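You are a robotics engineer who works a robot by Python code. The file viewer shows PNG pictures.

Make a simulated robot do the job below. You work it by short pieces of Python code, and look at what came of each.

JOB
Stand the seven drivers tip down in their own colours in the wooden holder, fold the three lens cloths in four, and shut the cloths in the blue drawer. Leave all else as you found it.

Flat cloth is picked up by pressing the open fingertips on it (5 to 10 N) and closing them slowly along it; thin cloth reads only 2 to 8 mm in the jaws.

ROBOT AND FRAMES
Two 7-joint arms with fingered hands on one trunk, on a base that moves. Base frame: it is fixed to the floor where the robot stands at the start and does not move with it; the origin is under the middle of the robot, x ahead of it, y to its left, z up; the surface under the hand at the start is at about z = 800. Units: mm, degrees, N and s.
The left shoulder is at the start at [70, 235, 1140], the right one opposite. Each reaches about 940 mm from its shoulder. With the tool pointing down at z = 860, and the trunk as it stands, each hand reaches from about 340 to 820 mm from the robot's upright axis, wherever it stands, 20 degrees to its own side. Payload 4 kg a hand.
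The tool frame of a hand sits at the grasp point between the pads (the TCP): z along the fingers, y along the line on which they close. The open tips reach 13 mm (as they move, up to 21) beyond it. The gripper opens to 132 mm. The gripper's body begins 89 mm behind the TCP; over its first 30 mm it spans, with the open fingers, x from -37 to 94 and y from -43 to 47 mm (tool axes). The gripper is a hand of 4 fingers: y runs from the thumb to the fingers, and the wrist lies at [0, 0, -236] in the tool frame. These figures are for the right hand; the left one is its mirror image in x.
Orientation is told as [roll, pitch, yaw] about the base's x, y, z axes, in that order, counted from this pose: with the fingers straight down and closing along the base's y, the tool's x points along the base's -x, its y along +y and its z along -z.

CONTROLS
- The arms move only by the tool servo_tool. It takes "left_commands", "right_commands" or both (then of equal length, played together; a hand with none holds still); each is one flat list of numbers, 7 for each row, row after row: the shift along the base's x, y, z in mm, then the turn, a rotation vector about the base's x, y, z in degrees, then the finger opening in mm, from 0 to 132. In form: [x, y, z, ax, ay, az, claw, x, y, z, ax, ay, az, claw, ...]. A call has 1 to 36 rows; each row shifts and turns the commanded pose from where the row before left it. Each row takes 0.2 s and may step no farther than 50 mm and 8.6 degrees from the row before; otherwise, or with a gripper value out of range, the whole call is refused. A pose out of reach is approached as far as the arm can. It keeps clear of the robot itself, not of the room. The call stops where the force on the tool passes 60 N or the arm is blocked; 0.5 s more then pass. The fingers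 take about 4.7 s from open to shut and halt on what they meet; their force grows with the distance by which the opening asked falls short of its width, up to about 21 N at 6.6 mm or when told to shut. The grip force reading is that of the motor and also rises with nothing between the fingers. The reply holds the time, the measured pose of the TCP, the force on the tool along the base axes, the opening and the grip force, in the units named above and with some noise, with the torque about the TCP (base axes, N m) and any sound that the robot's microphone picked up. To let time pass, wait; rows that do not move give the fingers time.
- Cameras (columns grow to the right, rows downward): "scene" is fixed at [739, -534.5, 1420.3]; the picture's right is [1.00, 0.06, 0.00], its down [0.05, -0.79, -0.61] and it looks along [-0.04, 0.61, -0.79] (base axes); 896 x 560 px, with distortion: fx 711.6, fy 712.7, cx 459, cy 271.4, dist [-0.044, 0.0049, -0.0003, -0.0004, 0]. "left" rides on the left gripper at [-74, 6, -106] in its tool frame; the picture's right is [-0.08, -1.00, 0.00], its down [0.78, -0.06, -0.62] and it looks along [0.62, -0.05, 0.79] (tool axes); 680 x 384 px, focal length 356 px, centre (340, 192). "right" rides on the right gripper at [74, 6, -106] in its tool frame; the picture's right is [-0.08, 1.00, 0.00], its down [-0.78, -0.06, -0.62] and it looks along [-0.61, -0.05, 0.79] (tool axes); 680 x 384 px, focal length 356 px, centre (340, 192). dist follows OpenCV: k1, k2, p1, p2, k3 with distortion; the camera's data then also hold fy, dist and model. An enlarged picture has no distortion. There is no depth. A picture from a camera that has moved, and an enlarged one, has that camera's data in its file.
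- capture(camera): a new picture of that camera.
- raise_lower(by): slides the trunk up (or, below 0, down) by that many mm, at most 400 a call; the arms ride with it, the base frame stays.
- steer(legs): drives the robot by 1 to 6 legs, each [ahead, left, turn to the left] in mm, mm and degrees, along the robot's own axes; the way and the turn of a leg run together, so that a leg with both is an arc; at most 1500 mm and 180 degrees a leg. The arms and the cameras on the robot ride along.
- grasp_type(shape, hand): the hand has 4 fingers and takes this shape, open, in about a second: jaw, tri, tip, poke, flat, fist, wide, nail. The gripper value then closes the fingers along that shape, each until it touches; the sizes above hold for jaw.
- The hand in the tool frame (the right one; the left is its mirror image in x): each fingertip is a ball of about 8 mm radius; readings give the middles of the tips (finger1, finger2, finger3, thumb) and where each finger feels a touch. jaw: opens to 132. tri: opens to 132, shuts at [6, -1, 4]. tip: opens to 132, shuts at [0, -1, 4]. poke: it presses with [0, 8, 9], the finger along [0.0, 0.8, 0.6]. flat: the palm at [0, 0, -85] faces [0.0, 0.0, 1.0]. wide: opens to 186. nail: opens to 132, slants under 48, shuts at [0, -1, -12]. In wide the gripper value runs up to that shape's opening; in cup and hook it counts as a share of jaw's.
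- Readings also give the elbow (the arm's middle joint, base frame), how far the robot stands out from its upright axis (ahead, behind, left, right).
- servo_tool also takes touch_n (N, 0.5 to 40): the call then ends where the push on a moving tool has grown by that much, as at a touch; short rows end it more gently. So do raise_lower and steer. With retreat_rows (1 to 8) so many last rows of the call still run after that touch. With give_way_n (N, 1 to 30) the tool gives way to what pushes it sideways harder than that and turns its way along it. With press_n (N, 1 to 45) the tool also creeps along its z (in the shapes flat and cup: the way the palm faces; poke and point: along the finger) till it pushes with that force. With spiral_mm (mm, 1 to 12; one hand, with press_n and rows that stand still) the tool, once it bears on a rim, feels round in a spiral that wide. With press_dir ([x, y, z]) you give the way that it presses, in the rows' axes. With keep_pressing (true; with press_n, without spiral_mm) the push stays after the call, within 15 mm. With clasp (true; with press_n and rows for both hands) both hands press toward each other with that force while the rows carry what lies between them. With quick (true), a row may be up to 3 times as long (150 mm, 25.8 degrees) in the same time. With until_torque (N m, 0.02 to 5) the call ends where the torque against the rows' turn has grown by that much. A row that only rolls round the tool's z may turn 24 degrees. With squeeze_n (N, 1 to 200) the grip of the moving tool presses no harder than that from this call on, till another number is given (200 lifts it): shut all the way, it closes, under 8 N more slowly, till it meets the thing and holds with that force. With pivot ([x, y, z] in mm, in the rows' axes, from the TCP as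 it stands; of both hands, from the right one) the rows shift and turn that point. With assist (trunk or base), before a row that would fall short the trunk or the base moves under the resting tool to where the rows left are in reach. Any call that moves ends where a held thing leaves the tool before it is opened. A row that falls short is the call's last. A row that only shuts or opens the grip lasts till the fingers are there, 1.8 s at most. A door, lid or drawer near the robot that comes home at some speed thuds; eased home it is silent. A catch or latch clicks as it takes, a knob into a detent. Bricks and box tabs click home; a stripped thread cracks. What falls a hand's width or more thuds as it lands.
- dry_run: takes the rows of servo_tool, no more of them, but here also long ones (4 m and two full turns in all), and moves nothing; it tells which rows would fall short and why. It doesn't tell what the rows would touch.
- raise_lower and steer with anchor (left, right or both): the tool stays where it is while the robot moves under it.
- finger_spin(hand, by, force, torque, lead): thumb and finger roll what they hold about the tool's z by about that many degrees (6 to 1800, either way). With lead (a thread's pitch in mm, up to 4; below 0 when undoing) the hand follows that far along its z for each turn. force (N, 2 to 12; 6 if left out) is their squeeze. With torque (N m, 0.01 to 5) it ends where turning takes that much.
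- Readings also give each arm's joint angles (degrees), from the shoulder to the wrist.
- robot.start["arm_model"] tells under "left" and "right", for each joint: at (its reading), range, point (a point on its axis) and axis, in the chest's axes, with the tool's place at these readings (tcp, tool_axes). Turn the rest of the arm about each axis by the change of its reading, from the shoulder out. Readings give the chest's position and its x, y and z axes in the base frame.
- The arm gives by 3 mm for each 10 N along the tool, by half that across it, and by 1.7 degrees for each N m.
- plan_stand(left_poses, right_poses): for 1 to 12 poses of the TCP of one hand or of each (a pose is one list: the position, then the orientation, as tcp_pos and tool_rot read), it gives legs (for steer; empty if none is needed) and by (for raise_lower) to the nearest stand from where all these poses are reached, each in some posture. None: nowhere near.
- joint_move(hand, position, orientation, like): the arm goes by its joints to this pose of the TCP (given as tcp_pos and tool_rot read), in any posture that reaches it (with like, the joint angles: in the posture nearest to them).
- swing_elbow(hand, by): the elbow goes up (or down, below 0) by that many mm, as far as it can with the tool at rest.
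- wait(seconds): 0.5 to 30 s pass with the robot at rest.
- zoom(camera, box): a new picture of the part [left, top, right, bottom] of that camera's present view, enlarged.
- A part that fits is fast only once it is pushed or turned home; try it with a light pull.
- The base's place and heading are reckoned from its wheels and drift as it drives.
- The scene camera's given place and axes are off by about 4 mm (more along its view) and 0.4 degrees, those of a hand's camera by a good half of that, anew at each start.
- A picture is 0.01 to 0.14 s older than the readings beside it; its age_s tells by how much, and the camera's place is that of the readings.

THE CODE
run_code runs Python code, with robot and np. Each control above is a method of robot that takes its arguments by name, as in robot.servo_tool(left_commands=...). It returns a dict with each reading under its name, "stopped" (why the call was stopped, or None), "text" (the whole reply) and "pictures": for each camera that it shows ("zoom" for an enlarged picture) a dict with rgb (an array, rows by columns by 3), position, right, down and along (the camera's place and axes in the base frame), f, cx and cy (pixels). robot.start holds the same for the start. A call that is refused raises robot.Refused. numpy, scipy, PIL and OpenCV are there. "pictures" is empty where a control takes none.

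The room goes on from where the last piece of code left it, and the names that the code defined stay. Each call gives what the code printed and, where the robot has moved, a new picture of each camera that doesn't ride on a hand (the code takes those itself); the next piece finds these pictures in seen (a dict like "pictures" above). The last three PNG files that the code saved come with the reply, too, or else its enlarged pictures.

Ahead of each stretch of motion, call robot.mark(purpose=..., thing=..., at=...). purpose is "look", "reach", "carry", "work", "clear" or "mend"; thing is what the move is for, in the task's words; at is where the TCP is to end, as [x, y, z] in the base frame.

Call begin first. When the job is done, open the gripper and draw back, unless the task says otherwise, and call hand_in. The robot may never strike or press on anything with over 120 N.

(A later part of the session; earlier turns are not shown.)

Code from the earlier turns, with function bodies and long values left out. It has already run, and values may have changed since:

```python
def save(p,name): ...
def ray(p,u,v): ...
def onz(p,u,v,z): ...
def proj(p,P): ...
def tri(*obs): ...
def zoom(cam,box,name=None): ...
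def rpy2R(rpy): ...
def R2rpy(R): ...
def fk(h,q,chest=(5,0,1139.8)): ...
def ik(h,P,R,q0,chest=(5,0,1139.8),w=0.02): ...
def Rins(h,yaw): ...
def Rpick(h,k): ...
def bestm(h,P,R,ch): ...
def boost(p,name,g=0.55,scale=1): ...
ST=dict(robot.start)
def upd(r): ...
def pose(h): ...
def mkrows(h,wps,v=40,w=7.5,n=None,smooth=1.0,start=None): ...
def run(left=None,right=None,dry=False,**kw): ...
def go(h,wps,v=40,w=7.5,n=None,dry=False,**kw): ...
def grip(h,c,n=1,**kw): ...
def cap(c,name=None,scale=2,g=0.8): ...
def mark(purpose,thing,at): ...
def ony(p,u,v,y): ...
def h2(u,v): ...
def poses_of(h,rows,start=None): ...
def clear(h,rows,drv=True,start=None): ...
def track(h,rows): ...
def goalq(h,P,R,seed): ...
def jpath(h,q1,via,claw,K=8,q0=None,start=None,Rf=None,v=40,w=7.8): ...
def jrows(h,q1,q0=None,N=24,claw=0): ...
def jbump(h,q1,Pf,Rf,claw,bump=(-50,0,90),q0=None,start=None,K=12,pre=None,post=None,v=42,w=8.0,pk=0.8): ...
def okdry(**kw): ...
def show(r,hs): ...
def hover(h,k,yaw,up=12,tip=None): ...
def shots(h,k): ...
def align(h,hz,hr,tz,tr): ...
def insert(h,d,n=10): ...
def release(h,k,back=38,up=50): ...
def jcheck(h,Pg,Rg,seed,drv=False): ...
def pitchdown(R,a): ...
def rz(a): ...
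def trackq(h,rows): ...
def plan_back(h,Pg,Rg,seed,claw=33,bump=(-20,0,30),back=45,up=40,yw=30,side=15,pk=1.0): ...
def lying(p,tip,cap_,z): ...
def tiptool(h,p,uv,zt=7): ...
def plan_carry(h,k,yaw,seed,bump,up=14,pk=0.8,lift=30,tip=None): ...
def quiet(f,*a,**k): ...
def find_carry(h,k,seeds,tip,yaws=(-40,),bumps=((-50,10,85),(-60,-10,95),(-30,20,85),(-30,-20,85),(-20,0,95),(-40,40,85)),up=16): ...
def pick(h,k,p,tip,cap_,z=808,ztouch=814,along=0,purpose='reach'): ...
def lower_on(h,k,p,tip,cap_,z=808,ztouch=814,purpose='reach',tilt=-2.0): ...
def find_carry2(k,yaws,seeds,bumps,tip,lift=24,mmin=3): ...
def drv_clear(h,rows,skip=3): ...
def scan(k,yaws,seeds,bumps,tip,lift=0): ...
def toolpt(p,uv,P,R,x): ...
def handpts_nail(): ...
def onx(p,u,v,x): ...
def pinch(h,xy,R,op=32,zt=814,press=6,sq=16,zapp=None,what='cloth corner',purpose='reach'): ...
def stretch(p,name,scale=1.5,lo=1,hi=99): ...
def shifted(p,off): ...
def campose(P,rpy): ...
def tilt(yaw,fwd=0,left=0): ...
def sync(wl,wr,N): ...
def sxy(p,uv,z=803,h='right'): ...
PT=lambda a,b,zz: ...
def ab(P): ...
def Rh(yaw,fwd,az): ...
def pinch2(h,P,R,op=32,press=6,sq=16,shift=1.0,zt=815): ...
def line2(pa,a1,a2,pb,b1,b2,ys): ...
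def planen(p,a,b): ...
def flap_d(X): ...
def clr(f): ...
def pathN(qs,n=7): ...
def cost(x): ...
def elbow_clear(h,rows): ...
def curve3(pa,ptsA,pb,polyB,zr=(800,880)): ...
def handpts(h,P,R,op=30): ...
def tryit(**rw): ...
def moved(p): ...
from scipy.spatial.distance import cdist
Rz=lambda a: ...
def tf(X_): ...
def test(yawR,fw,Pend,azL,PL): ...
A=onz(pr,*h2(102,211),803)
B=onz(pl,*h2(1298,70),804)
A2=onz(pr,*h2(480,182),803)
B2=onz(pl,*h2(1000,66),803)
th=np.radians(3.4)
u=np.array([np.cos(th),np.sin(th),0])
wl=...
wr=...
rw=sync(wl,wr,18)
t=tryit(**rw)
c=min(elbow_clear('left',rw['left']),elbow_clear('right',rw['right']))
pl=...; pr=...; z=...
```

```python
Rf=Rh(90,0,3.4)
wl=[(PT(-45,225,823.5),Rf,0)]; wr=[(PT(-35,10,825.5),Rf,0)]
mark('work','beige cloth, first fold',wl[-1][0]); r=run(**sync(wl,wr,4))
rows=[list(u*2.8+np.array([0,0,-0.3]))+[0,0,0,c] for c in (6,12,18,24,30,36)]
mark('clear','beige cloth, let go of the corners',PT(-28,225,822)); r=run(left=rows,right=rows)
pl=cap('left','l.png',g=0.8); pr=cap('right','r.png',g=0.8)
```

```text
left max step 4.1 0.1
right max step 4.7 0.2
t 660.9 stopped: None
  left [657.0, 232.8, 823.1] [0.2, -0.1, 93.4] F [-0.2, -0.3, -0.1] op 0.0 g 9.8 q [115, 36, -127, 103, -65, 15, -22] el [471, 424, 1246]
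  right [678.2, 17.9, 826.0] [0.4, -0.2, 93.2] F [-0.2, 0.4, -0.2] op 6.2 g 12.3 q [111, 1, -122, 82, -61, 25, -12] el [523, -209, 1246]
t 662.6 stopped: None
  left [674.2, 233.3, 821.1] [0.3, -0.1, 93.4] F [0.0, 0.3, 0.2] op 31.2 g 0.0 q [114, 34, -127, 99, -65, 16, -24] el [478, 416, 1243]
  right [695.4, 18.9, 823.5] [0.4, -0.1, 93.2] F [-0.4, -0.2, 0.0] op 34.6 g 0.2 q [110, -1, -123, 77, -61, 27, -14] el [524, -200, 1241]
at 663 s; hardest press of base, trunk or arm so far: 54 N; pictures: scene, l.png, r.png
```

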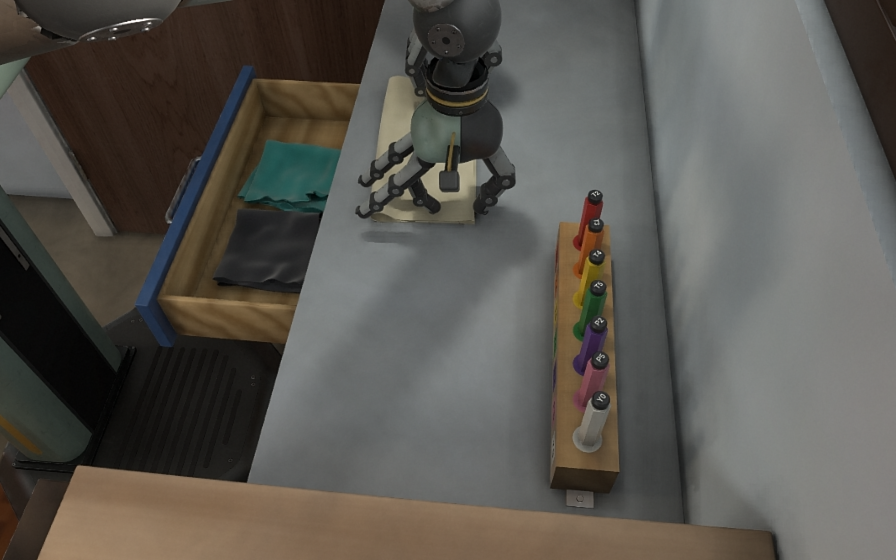

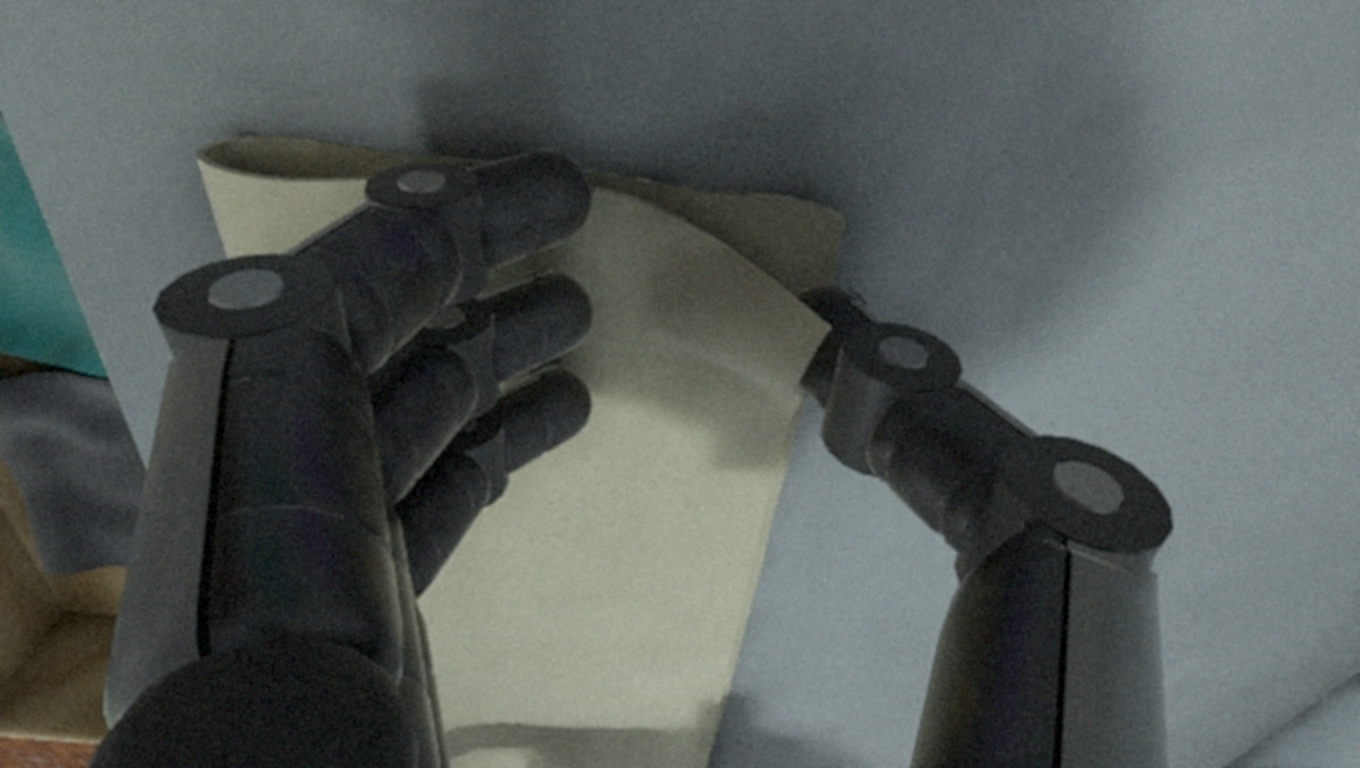

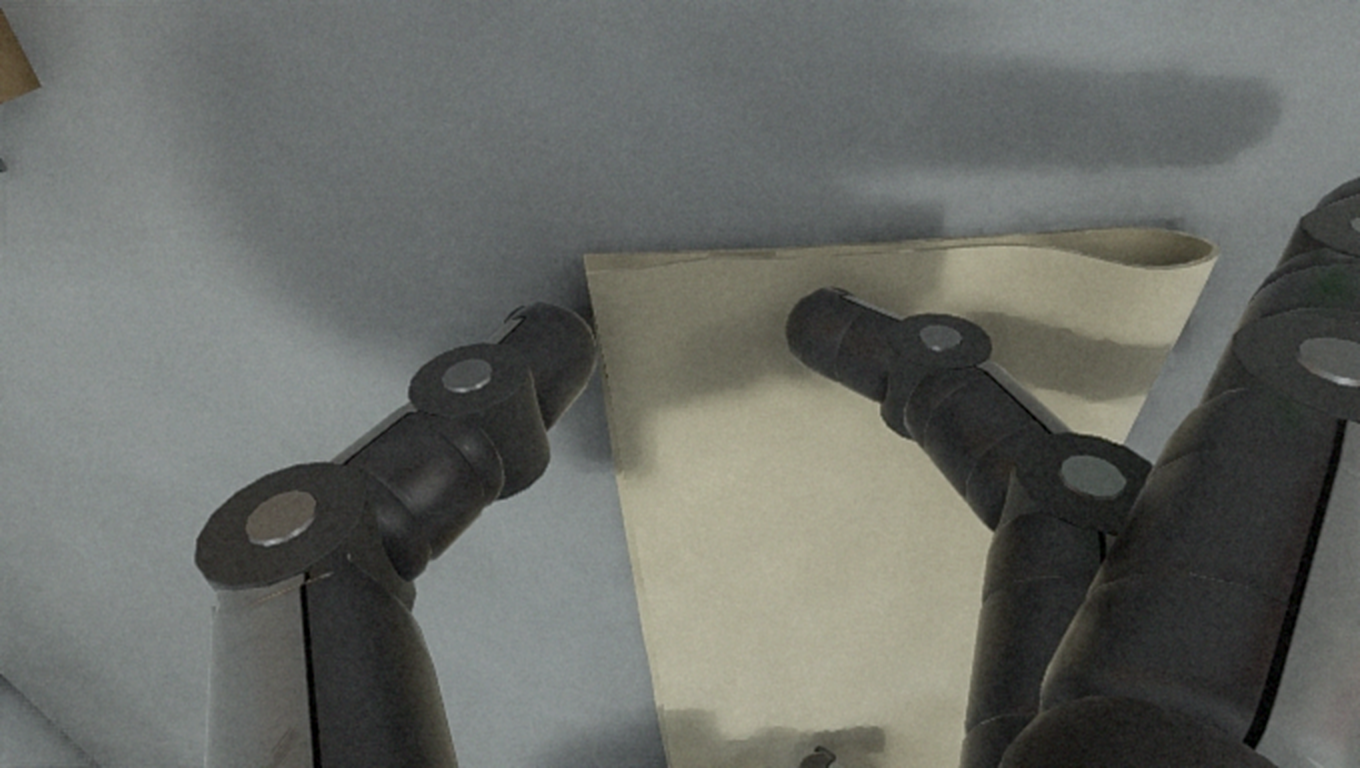

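```python
RL2=tilt(3.4)
ra=mkrows('left',[(PT(-8,229,820),Rf,38),(PT(12,231,822),Rf,38),(PT(18,230,852),Rf,38)],v=10)
rb=mkrows('left',[(PT(-15,190,885),tilt(55),40),(PT(-59,126,878),RL2,42)],v=30,start=(PT(18,230,852),Rf)); rb[:,6]=np.linspace(38,42,len(rb))
L=np.vstack([ra,rb])
rr=mkrows('right',[(PT(-18,8,860),Rf,34),([720,-70,950],Rh(90,10,7),28),([748,-135,1010],Rh(90,18,10),20)],v=18,n=len(ra)+6)
t=tryit(left=L,right=rr); print(t,len(L),len(rr)); c=min(elbow_clear('left',L),elbow_clear('right',rr))
pa=poses_of('left',L); pb=poses_of('right',rr); dm=min(cdist(handpts('left',*pa[i],40),handpts('right',*pb[min(i,len(pb)-1)],30)).min() for i in range(len(pa))); dd=min(cdist(handpts('right',*b,30),np.array([[835,y,921] for y in range(-270,-30,10)])).min() for b in pb); print(dm,dd)
if t=='OK' and c>20 and dm>55 and dd>45:
    mark('work','beige cloth, smooth the corner',PT(12,231,822)); r=run(left=ra,right=rr[:len(ra)])
    mark('reach','beige cloth, centre line',PT(-59,126,878)); r=run(left=rb,right=rr[len(ra):])
    pl=cap('left','l.png',g=0.8); pr=cap('right','r.png',g=0.8); z=zoom('scene',[320,30,560,250]); boost(z,'z.png',0.8,1.4)
```

```text
OK 24 17
elbow: flap 612 left wall 131 q end [ 125.   20. -131.  104.  -56.   25.  -97.] [ 480.  338. 1313.]
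elbow: flap 217 left wall 740 q end [ 132.   25. -125.   95.  -61.   21.  -30.] [ 445. -350. 1347.]
84.75527993261242 70.73767979222956
t 665.5 stopped: None
  left [719.6, 241.0, 851.9] [0.2, -0.2, 93.4] F [0.2, -0.3, -0.1] op 37.2 g 0.0 q [114, 31, -126, 87, -68, 22, -32] el [487, 396, 1249]
  right [718.9, -63.1, 942.8] [-9.1, 0.1, 96.7] F [-0.3, -0.3, -0.1] op 27.8 g 0.1 q [125, 14, -122, 92, -62, 24, -20] el [482, -287, 1322]
t 669.5 stopped: None
  left [648.5, 132.7, 878.4] [0.2, 0.1, 3.6] F [0.1, 0.3, -0.3] op 40.3 g 0.0 q [122, 23, -125, 104, -62, 23, -98] el [485, 351, 1297]
  right [748.6, -134.7, 1010.5] [-17.8, 0.3, 100.1] F [-0.2, -0.4, 0.0] op 20.8 g 0.1 q [133, 24, -124, 96, -62, 21, -30] el [443, -351, 1348]
at 670 s; hardest press of base, trunk or arm so far: 54 N; pictures: scene, l.png, r.png, z.png
```

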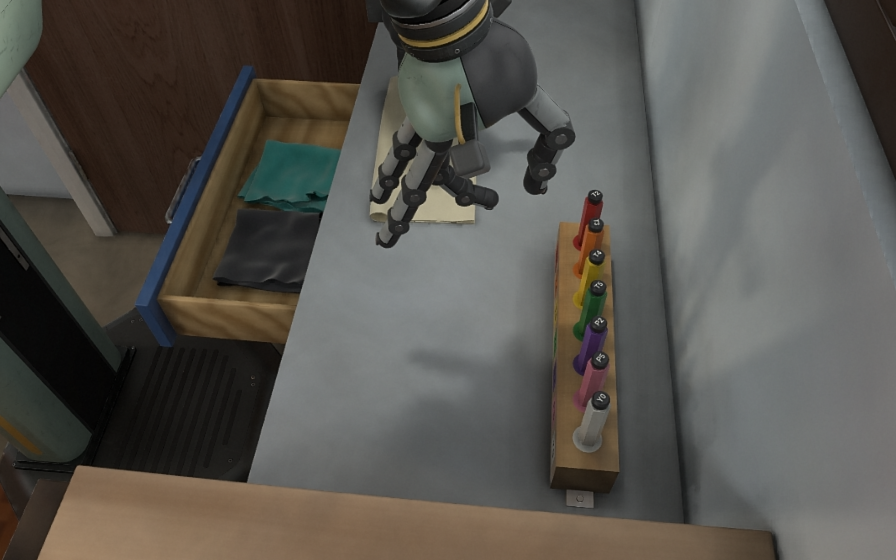

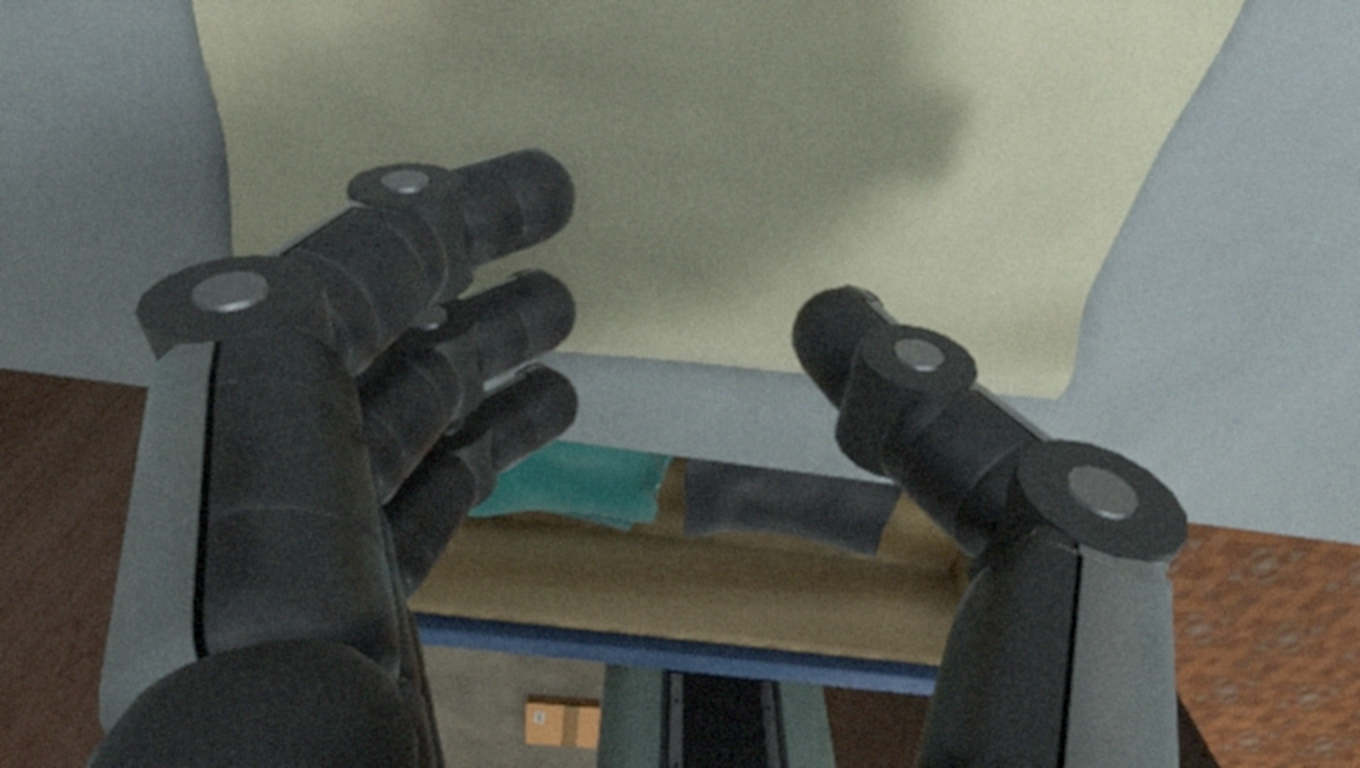

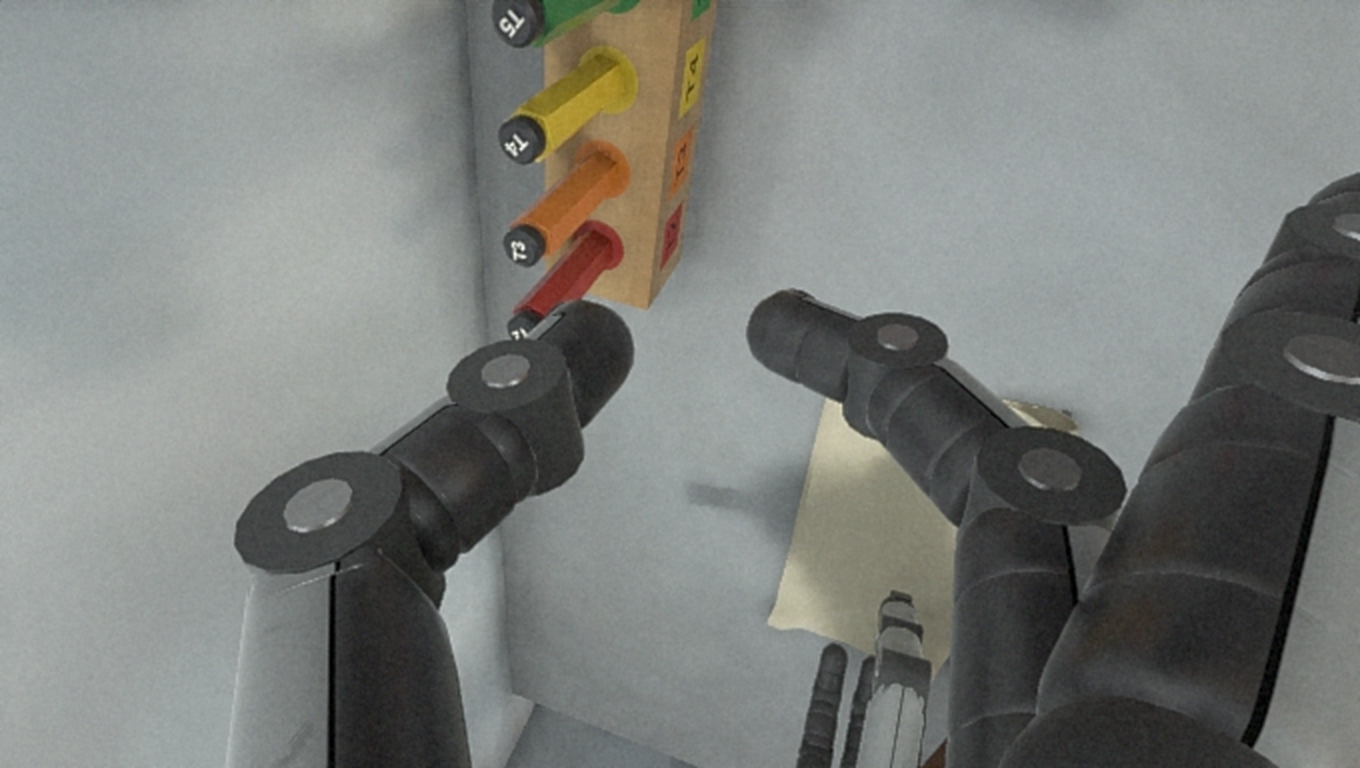

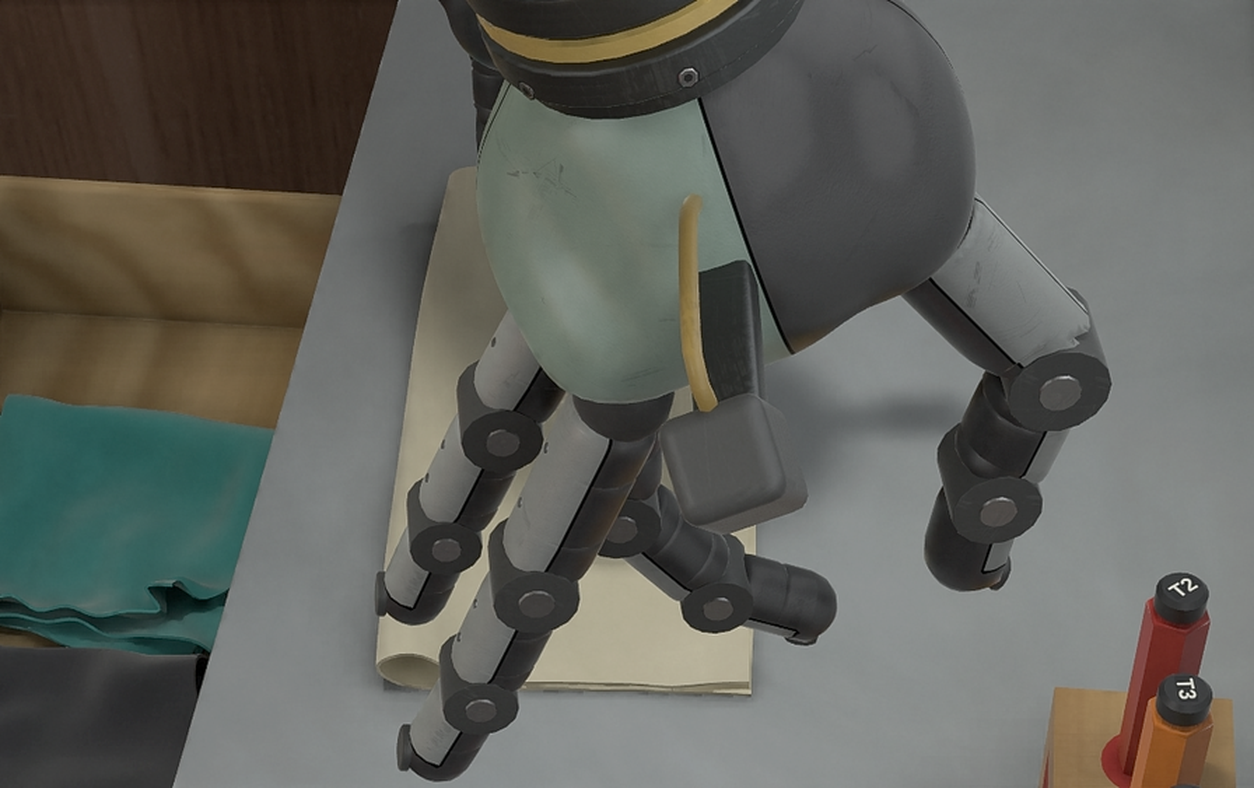

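```python
e=[ab(onz(pl,*h2(*uv),zz)) for uv,zz in (((195,0),805),((230,200),815),((1245,0),805),((1130,205),810),((700,362),810))]; print(e, ab(onz(pr,*h2(768,625),804)))
bm=(e[0][1]+e[2][1])/2; print(bm)
P=PT(-60,bm,815); mark('reach','beige cloth, centre line',P)
r=go('left',[(PT(-60,bm,824),RL2,44)],v=14)
rows=[[0,0,0,0,0,0,44]]*3+[[0,0,0,0,0,0,c] for c in np.arange(40,0,-4)]+[[0,0,0,0,0,0,0]]*3
r=run(left=rows,press_n=8,squeeze_n=18); print(r['left_fingertips'])
pl=cap('left','l.png',g=0.7); pr=cap('right','r.png',g=0.8)
```

```text
[array([-24.9, 240. ]), array([-68.3, 240.6]), array([-5.9,  5. ]), array([-53.1,  11.3]), array([-112.6,  117.4])] [  8.4 257.3]
122.5
t 671.1 stopped: None
  left [648.2, 129.2, 824.2] [-0.1, 0.0, 3.3] F [-0.1, 0.1, -0.3] op 42.4 g 0.1 q [116, 22, -127, 103, -59, 17, -98] el [502, 346, 1265]
t 676.4 stopped: None
  left [648.6, 128.9, 812.7] [0.0, -0.2, 3.3] F [0.2, 0.3, 8.9] op 6.0 g 17.6 q [114, 22, -127, 103, -58, 16, -98] el [505, 345, 1258]
   ['left_mean force: [-0.05, 0.97, 6.37]', 'right_mean force: [-0.26, -0.35, -0.05]']
[[-22.8, 3.5, 1.6], [-0.7, 12.0, 4.0], [22.8, 3.4, 2.6], [-0.5, -5.9, 0.3]]
at 676 s; hardest press of base, trunk or arm so far: 54 N; pictures: scene, l.png, r.png
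```

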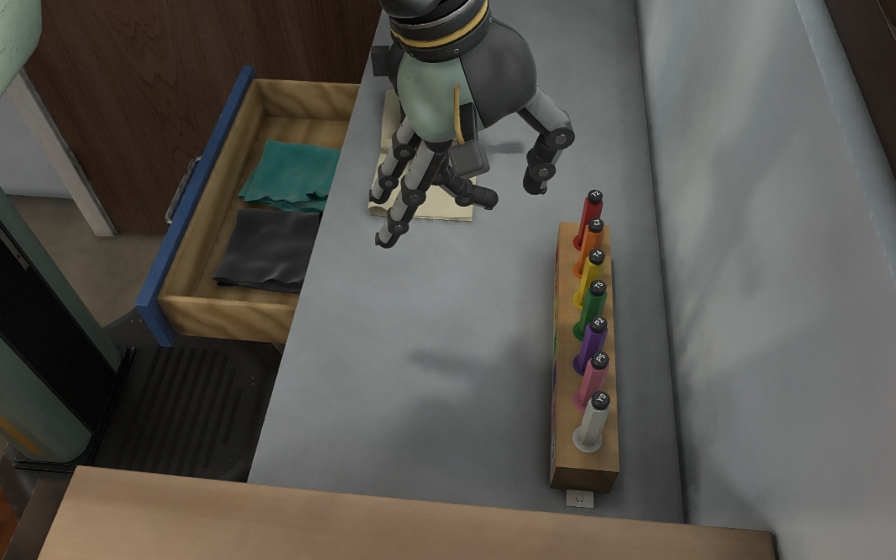

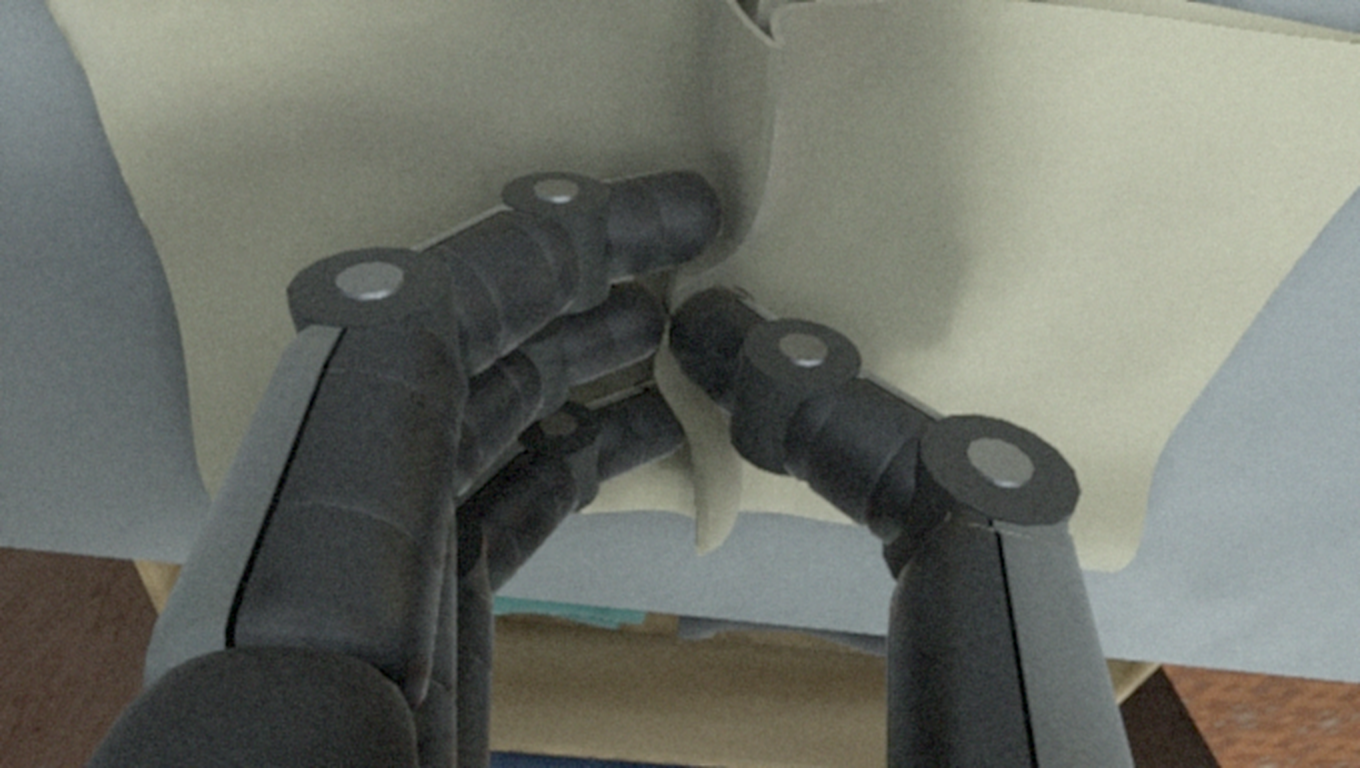

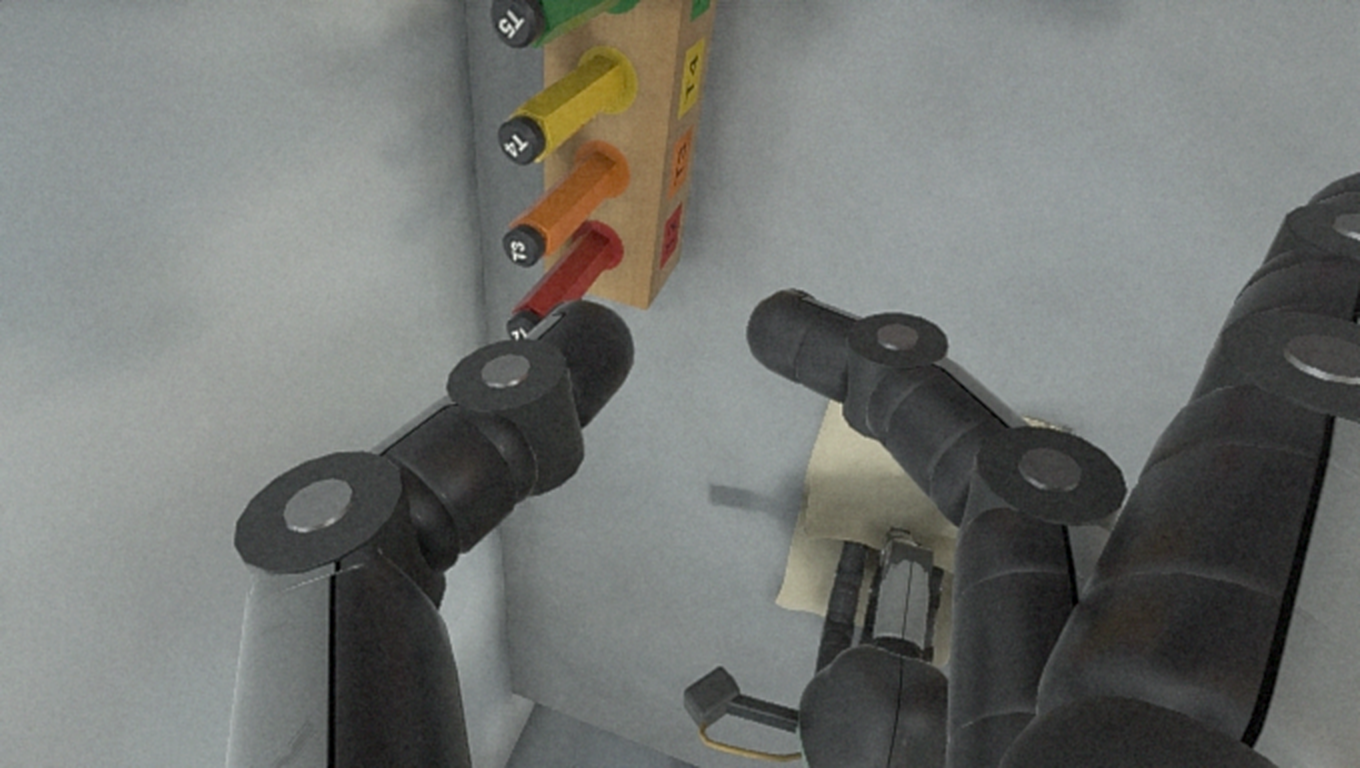

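```python
z2=zoom('left',[280,100,400,220]); boost(z2,'z2.png',0.7,1.6); z3=zoom('left',[300,0,460,70]); boost(z3,'z3.png',0.8,1.6); z4=zoom('right',[380,220,500,320]); boost(z4,'z4.png',0.8,1.6)
print([k for k in ST if 'touch' in k or 'feel' in k],[ST[k] for k in ST if 'touch' in k])
```

```text
['right_touch', 'left_touch'] [[[23.0, 5.9, -13.6], None, [-22.7, 2.8, -5.7], None], [None, None, [29.9, 55.8, -43.4], None]]
at 676 s; hardest press of base, trunk or arm so far: 54 N; pictures: z2.png, z3.png, z4.png
```

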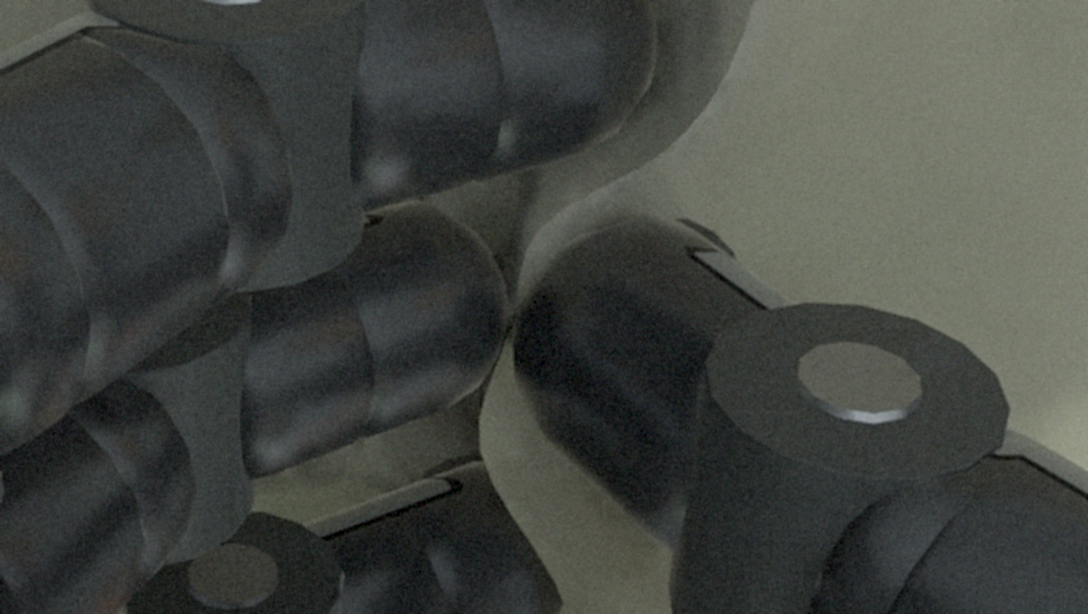

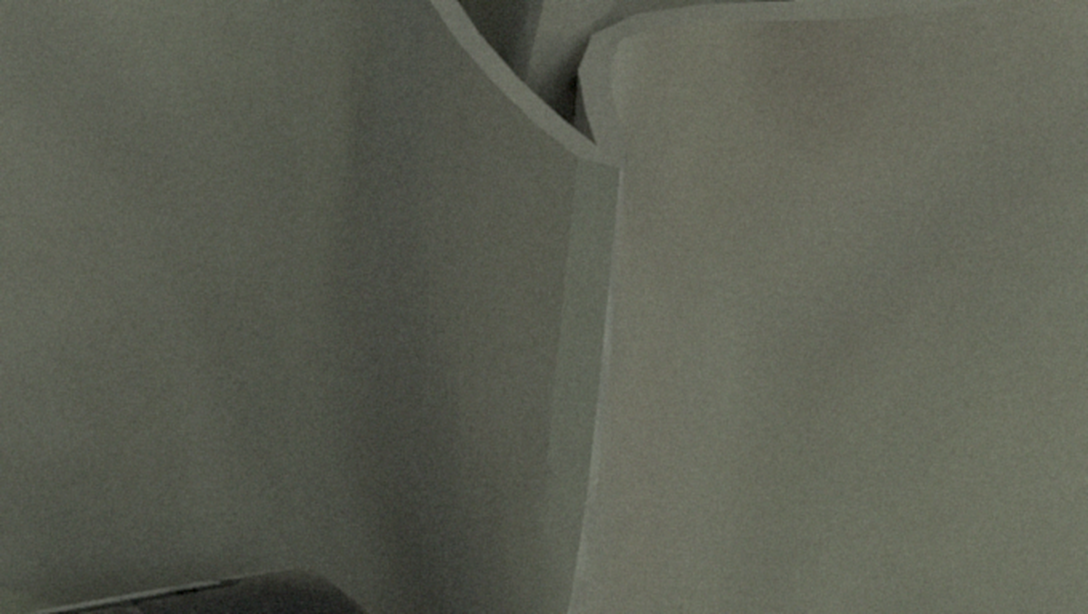

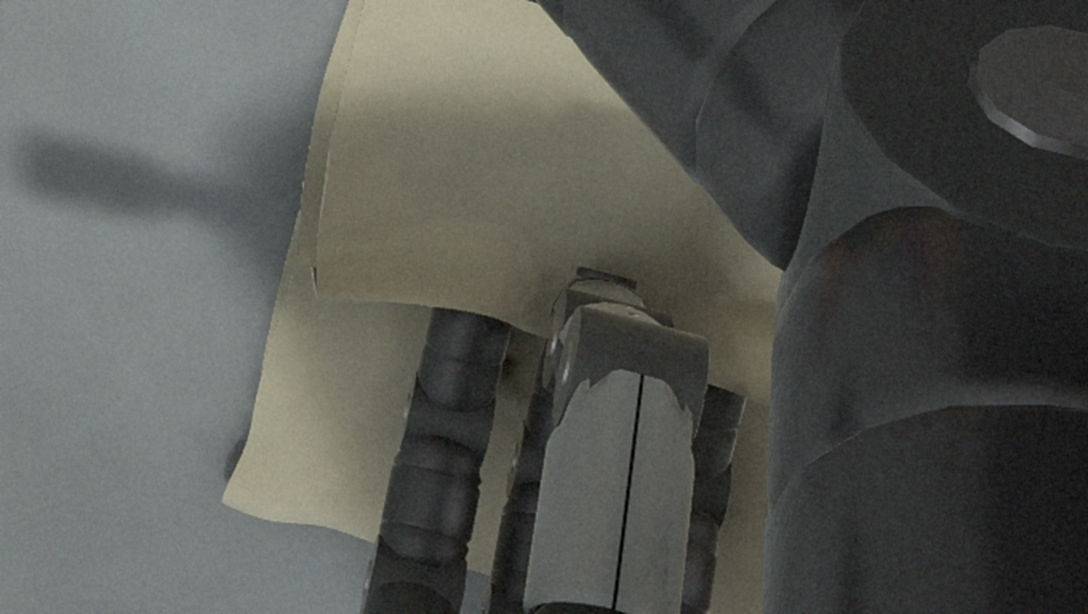

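```python
P0,_=pose('left'); RL3=Rz(3.4)@tilt(0,0,4)
mark('mend','beige cloth, gather a deeper ridge',P0)
r=run(left=[[0,0,3,0,0,0,10],[0,0,4,0,0,0,16]])
r=go('left',[([P0[0],P0[1]-1,824],RL3,62)],v=2,w=1,n=8)
rows=[[0,0,0,0,0,0,62]]*4+[[0,0,0,0,0,0,c] for c in np.arange(57,0,-5)]+[[0,0,0,0,0,0,0]]*3
r=run(left=rows,press_n=8,squeeze_n=18); print(r['left_fingertips'])
pl=cap('left','l.png',g=0.7); z4=zoom('right',[370,190,520,330]); boost(z4,'z4.png',0.8,1.6)
```

```text
t 677.3 stopped: None
  left [648.1, 129.0, 816.4] [-0.1, 0.0, 3.3] F [0.2, -0.2, 0.2] op 15.3 g 0.1 q [115, 22, -127, 103, -59, 16, -98] el [504, 346, 1260]
t 679.3 stopped: None
  left [649.2, 127.1, 823.7] [3.6, -0.2, 3.3] F [0.2, 0.1, 0.1] op 54.6 g 0.1 q [116, 18, -127, 101, -62, 18, -97] el [507, 325, 1268]
t 686.3 stopped: None
  left [649.1, 127.8, 812.4] [4.1, -0.3, 3.2] F [-0.6, 0.4, 8.9] op 7.3 g 18.0 q [114, 18, -127, 101, -61, 16, -97] el [511, 322, 1260]
   ['left_mean force: [-0.17, 0.2, 6.72]', 'right_mean force: [-0.13, -0.36, -0.01]']
[[-22.7, 5.3, 2.8], [-0.3, 12.3, 3.0], [23.4, 4.6, 1.8], [0.5, -6.7, 0.3]]
at 686 s; hardest press of base, trunk or arm so far: 54 N; pictures: scene, l.png, z4.png
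```

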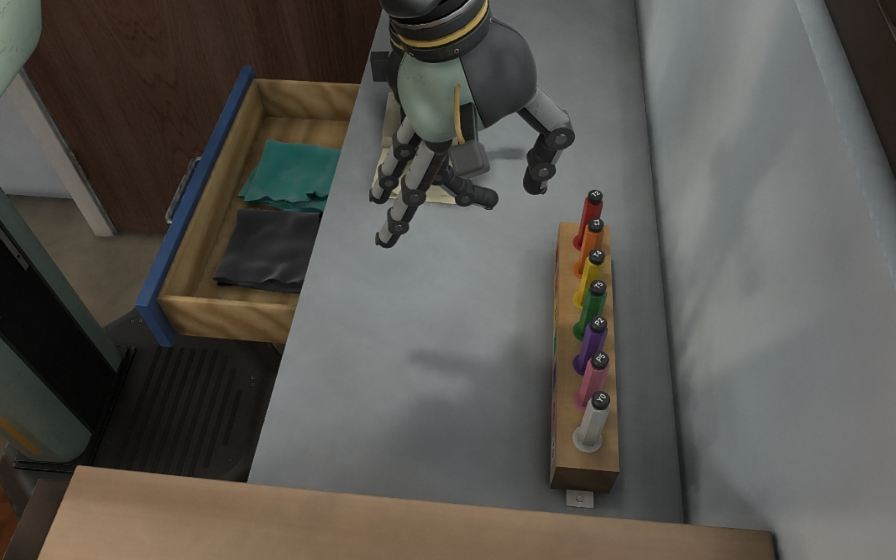

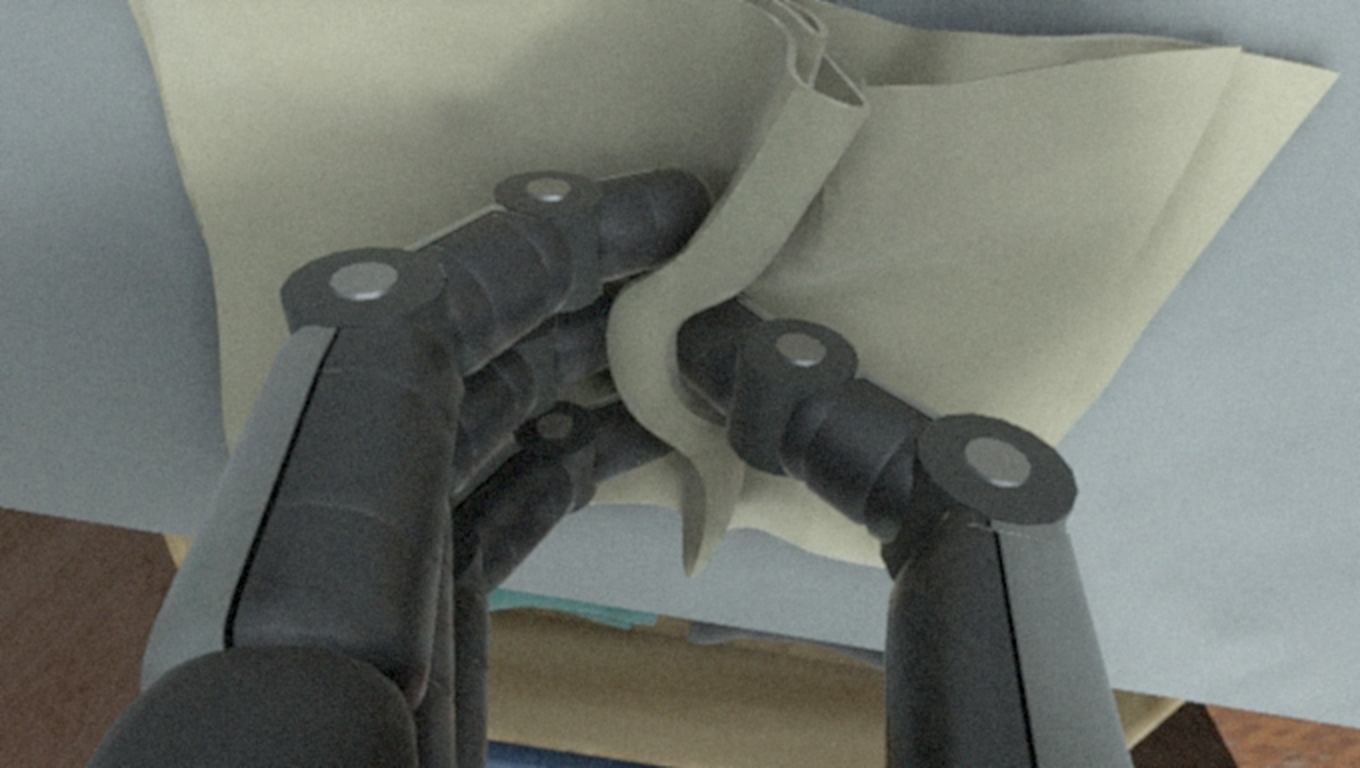

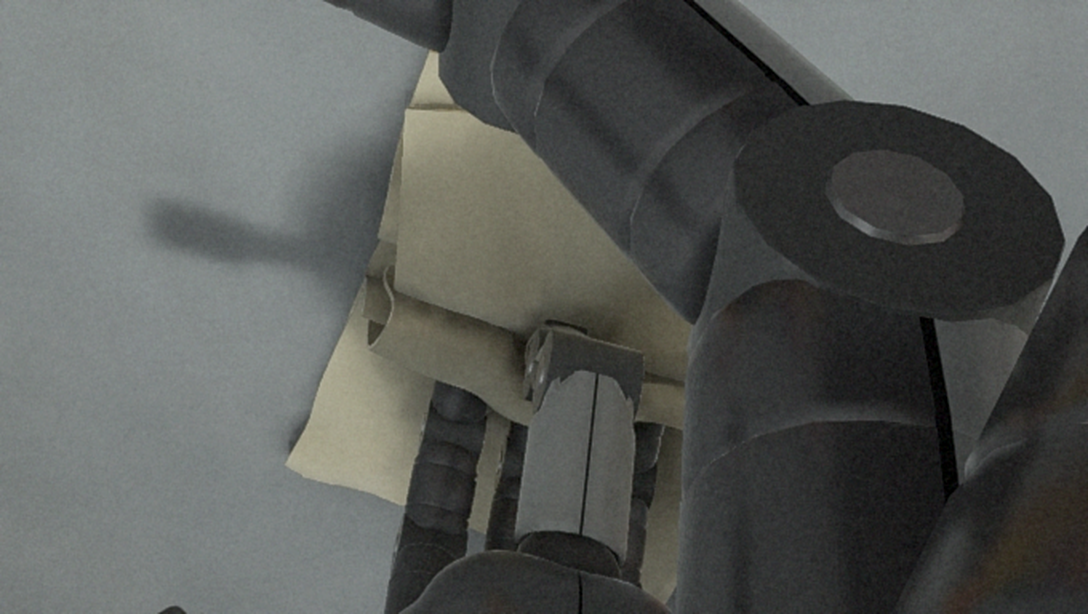

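```python
P0,_=pose('left'); mark('work','beige cloth, second fold',[P0[0],P0[1],870])
r=go('left',[([P0[0],P0[1],870],RL2,0)],v=12); print(r['left_fingertips'])
pl=cap('left','l.png',g=0.7); z4=zoom('right',[370,190,540,350]); boost(z4,'z4.png',0.8,1.6)
```

```text
t 688.3 stopped: None
  left [648.9, 128.3, 866.6] [-0.2, 0.4, 3.2] F [0.1, 0.4, -0.3] op 3.4 g 18.3 q [119, 23, -124, 103, -63, 22, -99] el [491, 351, 1286]
[[-22.3, 0.6, 2.3], [0.3, 14.2, 6.0], [23.1, 2.3, 2.6], [0.3, -4.2, -0.4]]
at 688 s; hardest press of base, trunk or arm so far: 54 N; pictures: scene, l.png, z4.png
```

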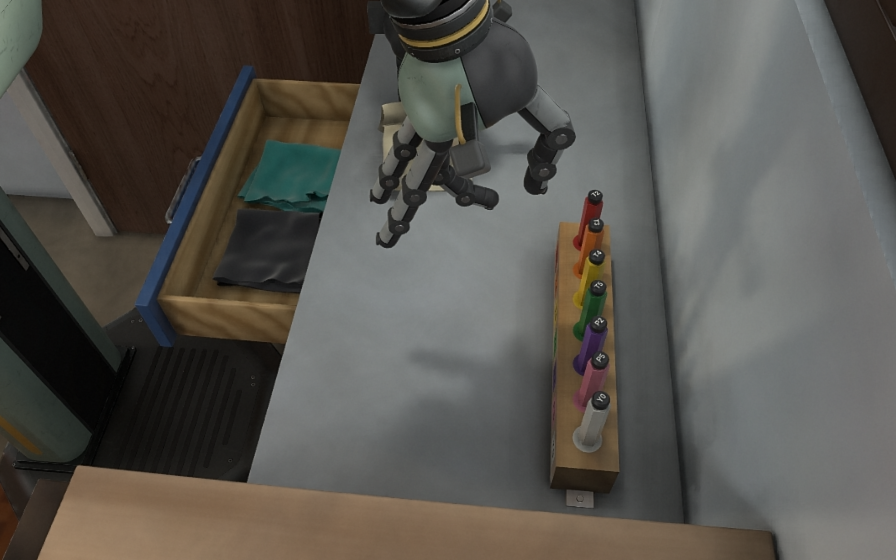

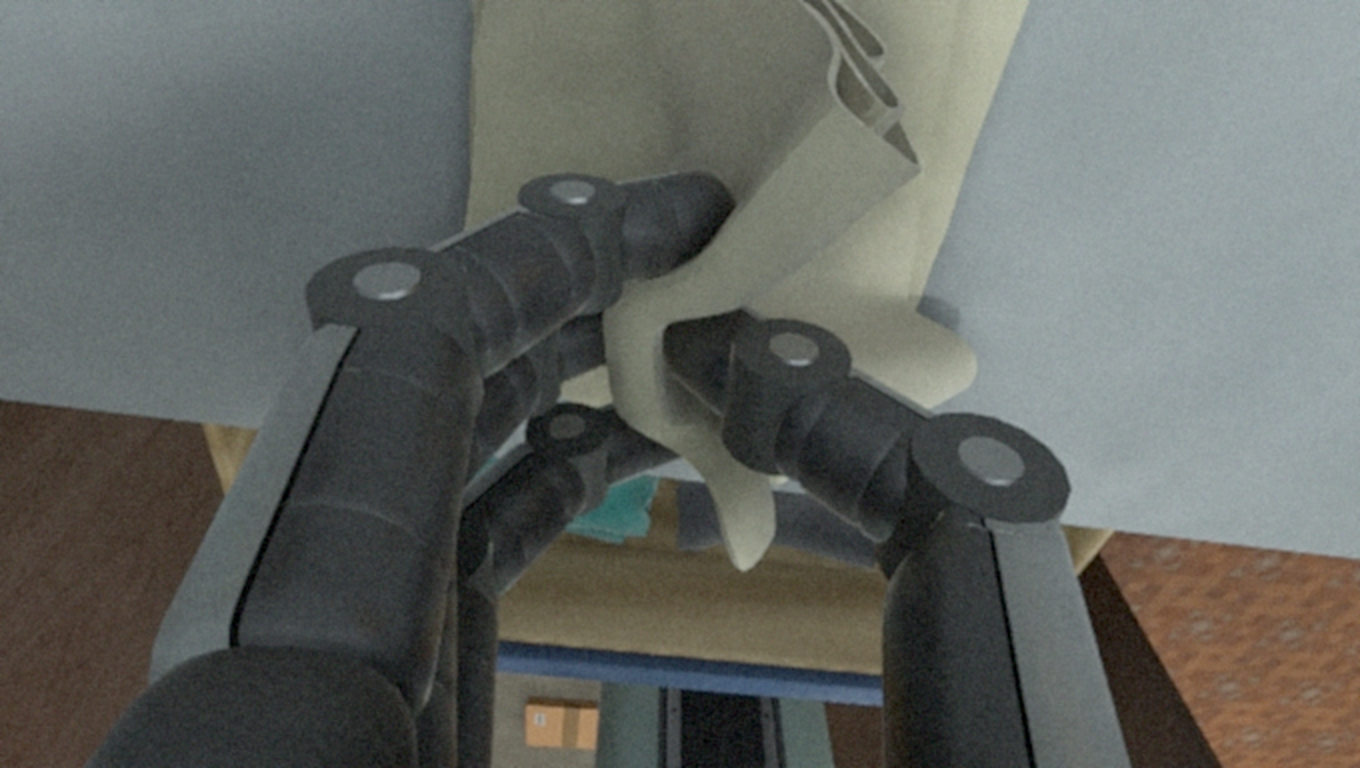

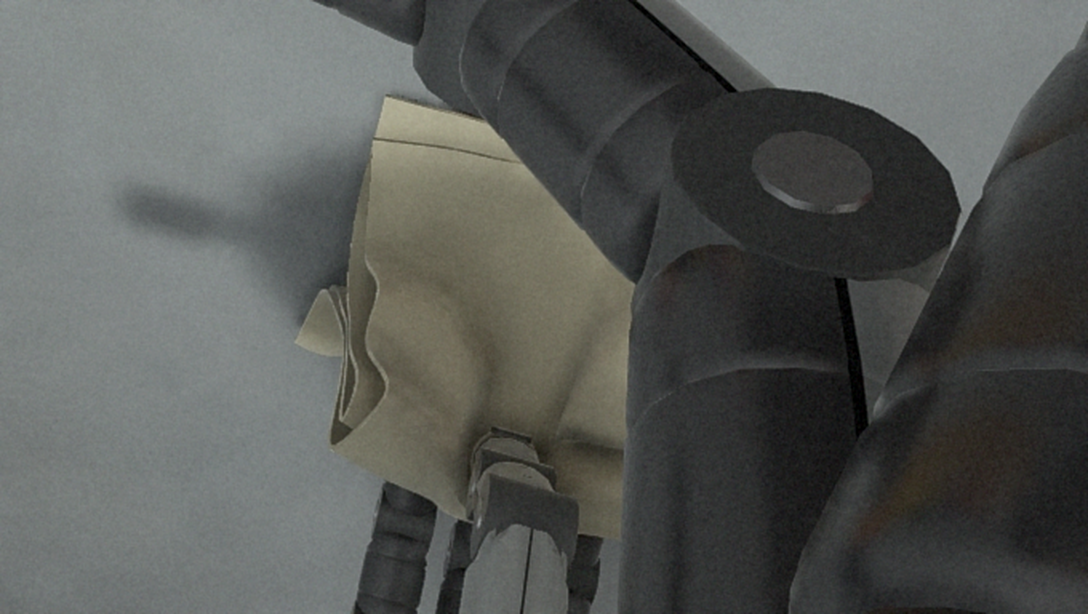

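```python
X=452
w=[([645,126,945],RL2,0),([520,50,948],tilt(2,0,-10),0),([X,-70,925],tilt(0,0,-22),0),([X,-135,905],tilt(0,0,-25),0),([X,-137,850],tilt(0,0,-25),0)]
rb=mkrows('left',w,v=24); t=tryit(left=rb); print(t,len(rb)); c=elbow_clear('left',rb)
Pr_,Rr_=pose('right'); hr=np.vstack([handpts('right',Pr_,Rr_,20),Pr_+np.array([[sx*32,y,z_] for sx in (-1,1) for y,z_ in ((111,0),(100,-40),(70,-70))])@Rr_.T])
dm=min(cdist(handpts('left',*a,0),hr).min() for a in poses_of('left',rb)); print(dm)
if t=='OK' and dm>60 and c>20:
    mark('carry','beige cloth, into the drawer',w[-1][0]); r=run(left=rb); print(r['left_fingertips'])
    pl=cap('left','l.png',g=0.7); z=zoom('scene',[100,140,380,420]); boost(z,'z.png',0.7,1.4)
```

```text
OK 23
elbow: flap 469 left wall 164 q end [ 108.    6. -108.  122.  -44.   -4.  -64.] [ 526.  246. 1241.]
90.68993996448299
t 693.9 stopped: None
  left [451.4, -135.5, 850.2] [-24.9, -0.1, 0.2] F [0.1, 0.0, -0.5] op 3.4 g 18.0 q [109, 6, -108, 124, -44, -4, -62] el [526, 246, 1244]
[[-22.3, 0.6, 2.3], [0.3, 14.2, 6.0], [23.1, 2.3, 2.6], [0.3, -4.2, -0.4]]
at 695 s; hardest press of base, trunk or arm so far: 54 N; pictures: scene, l.png, z.png
```

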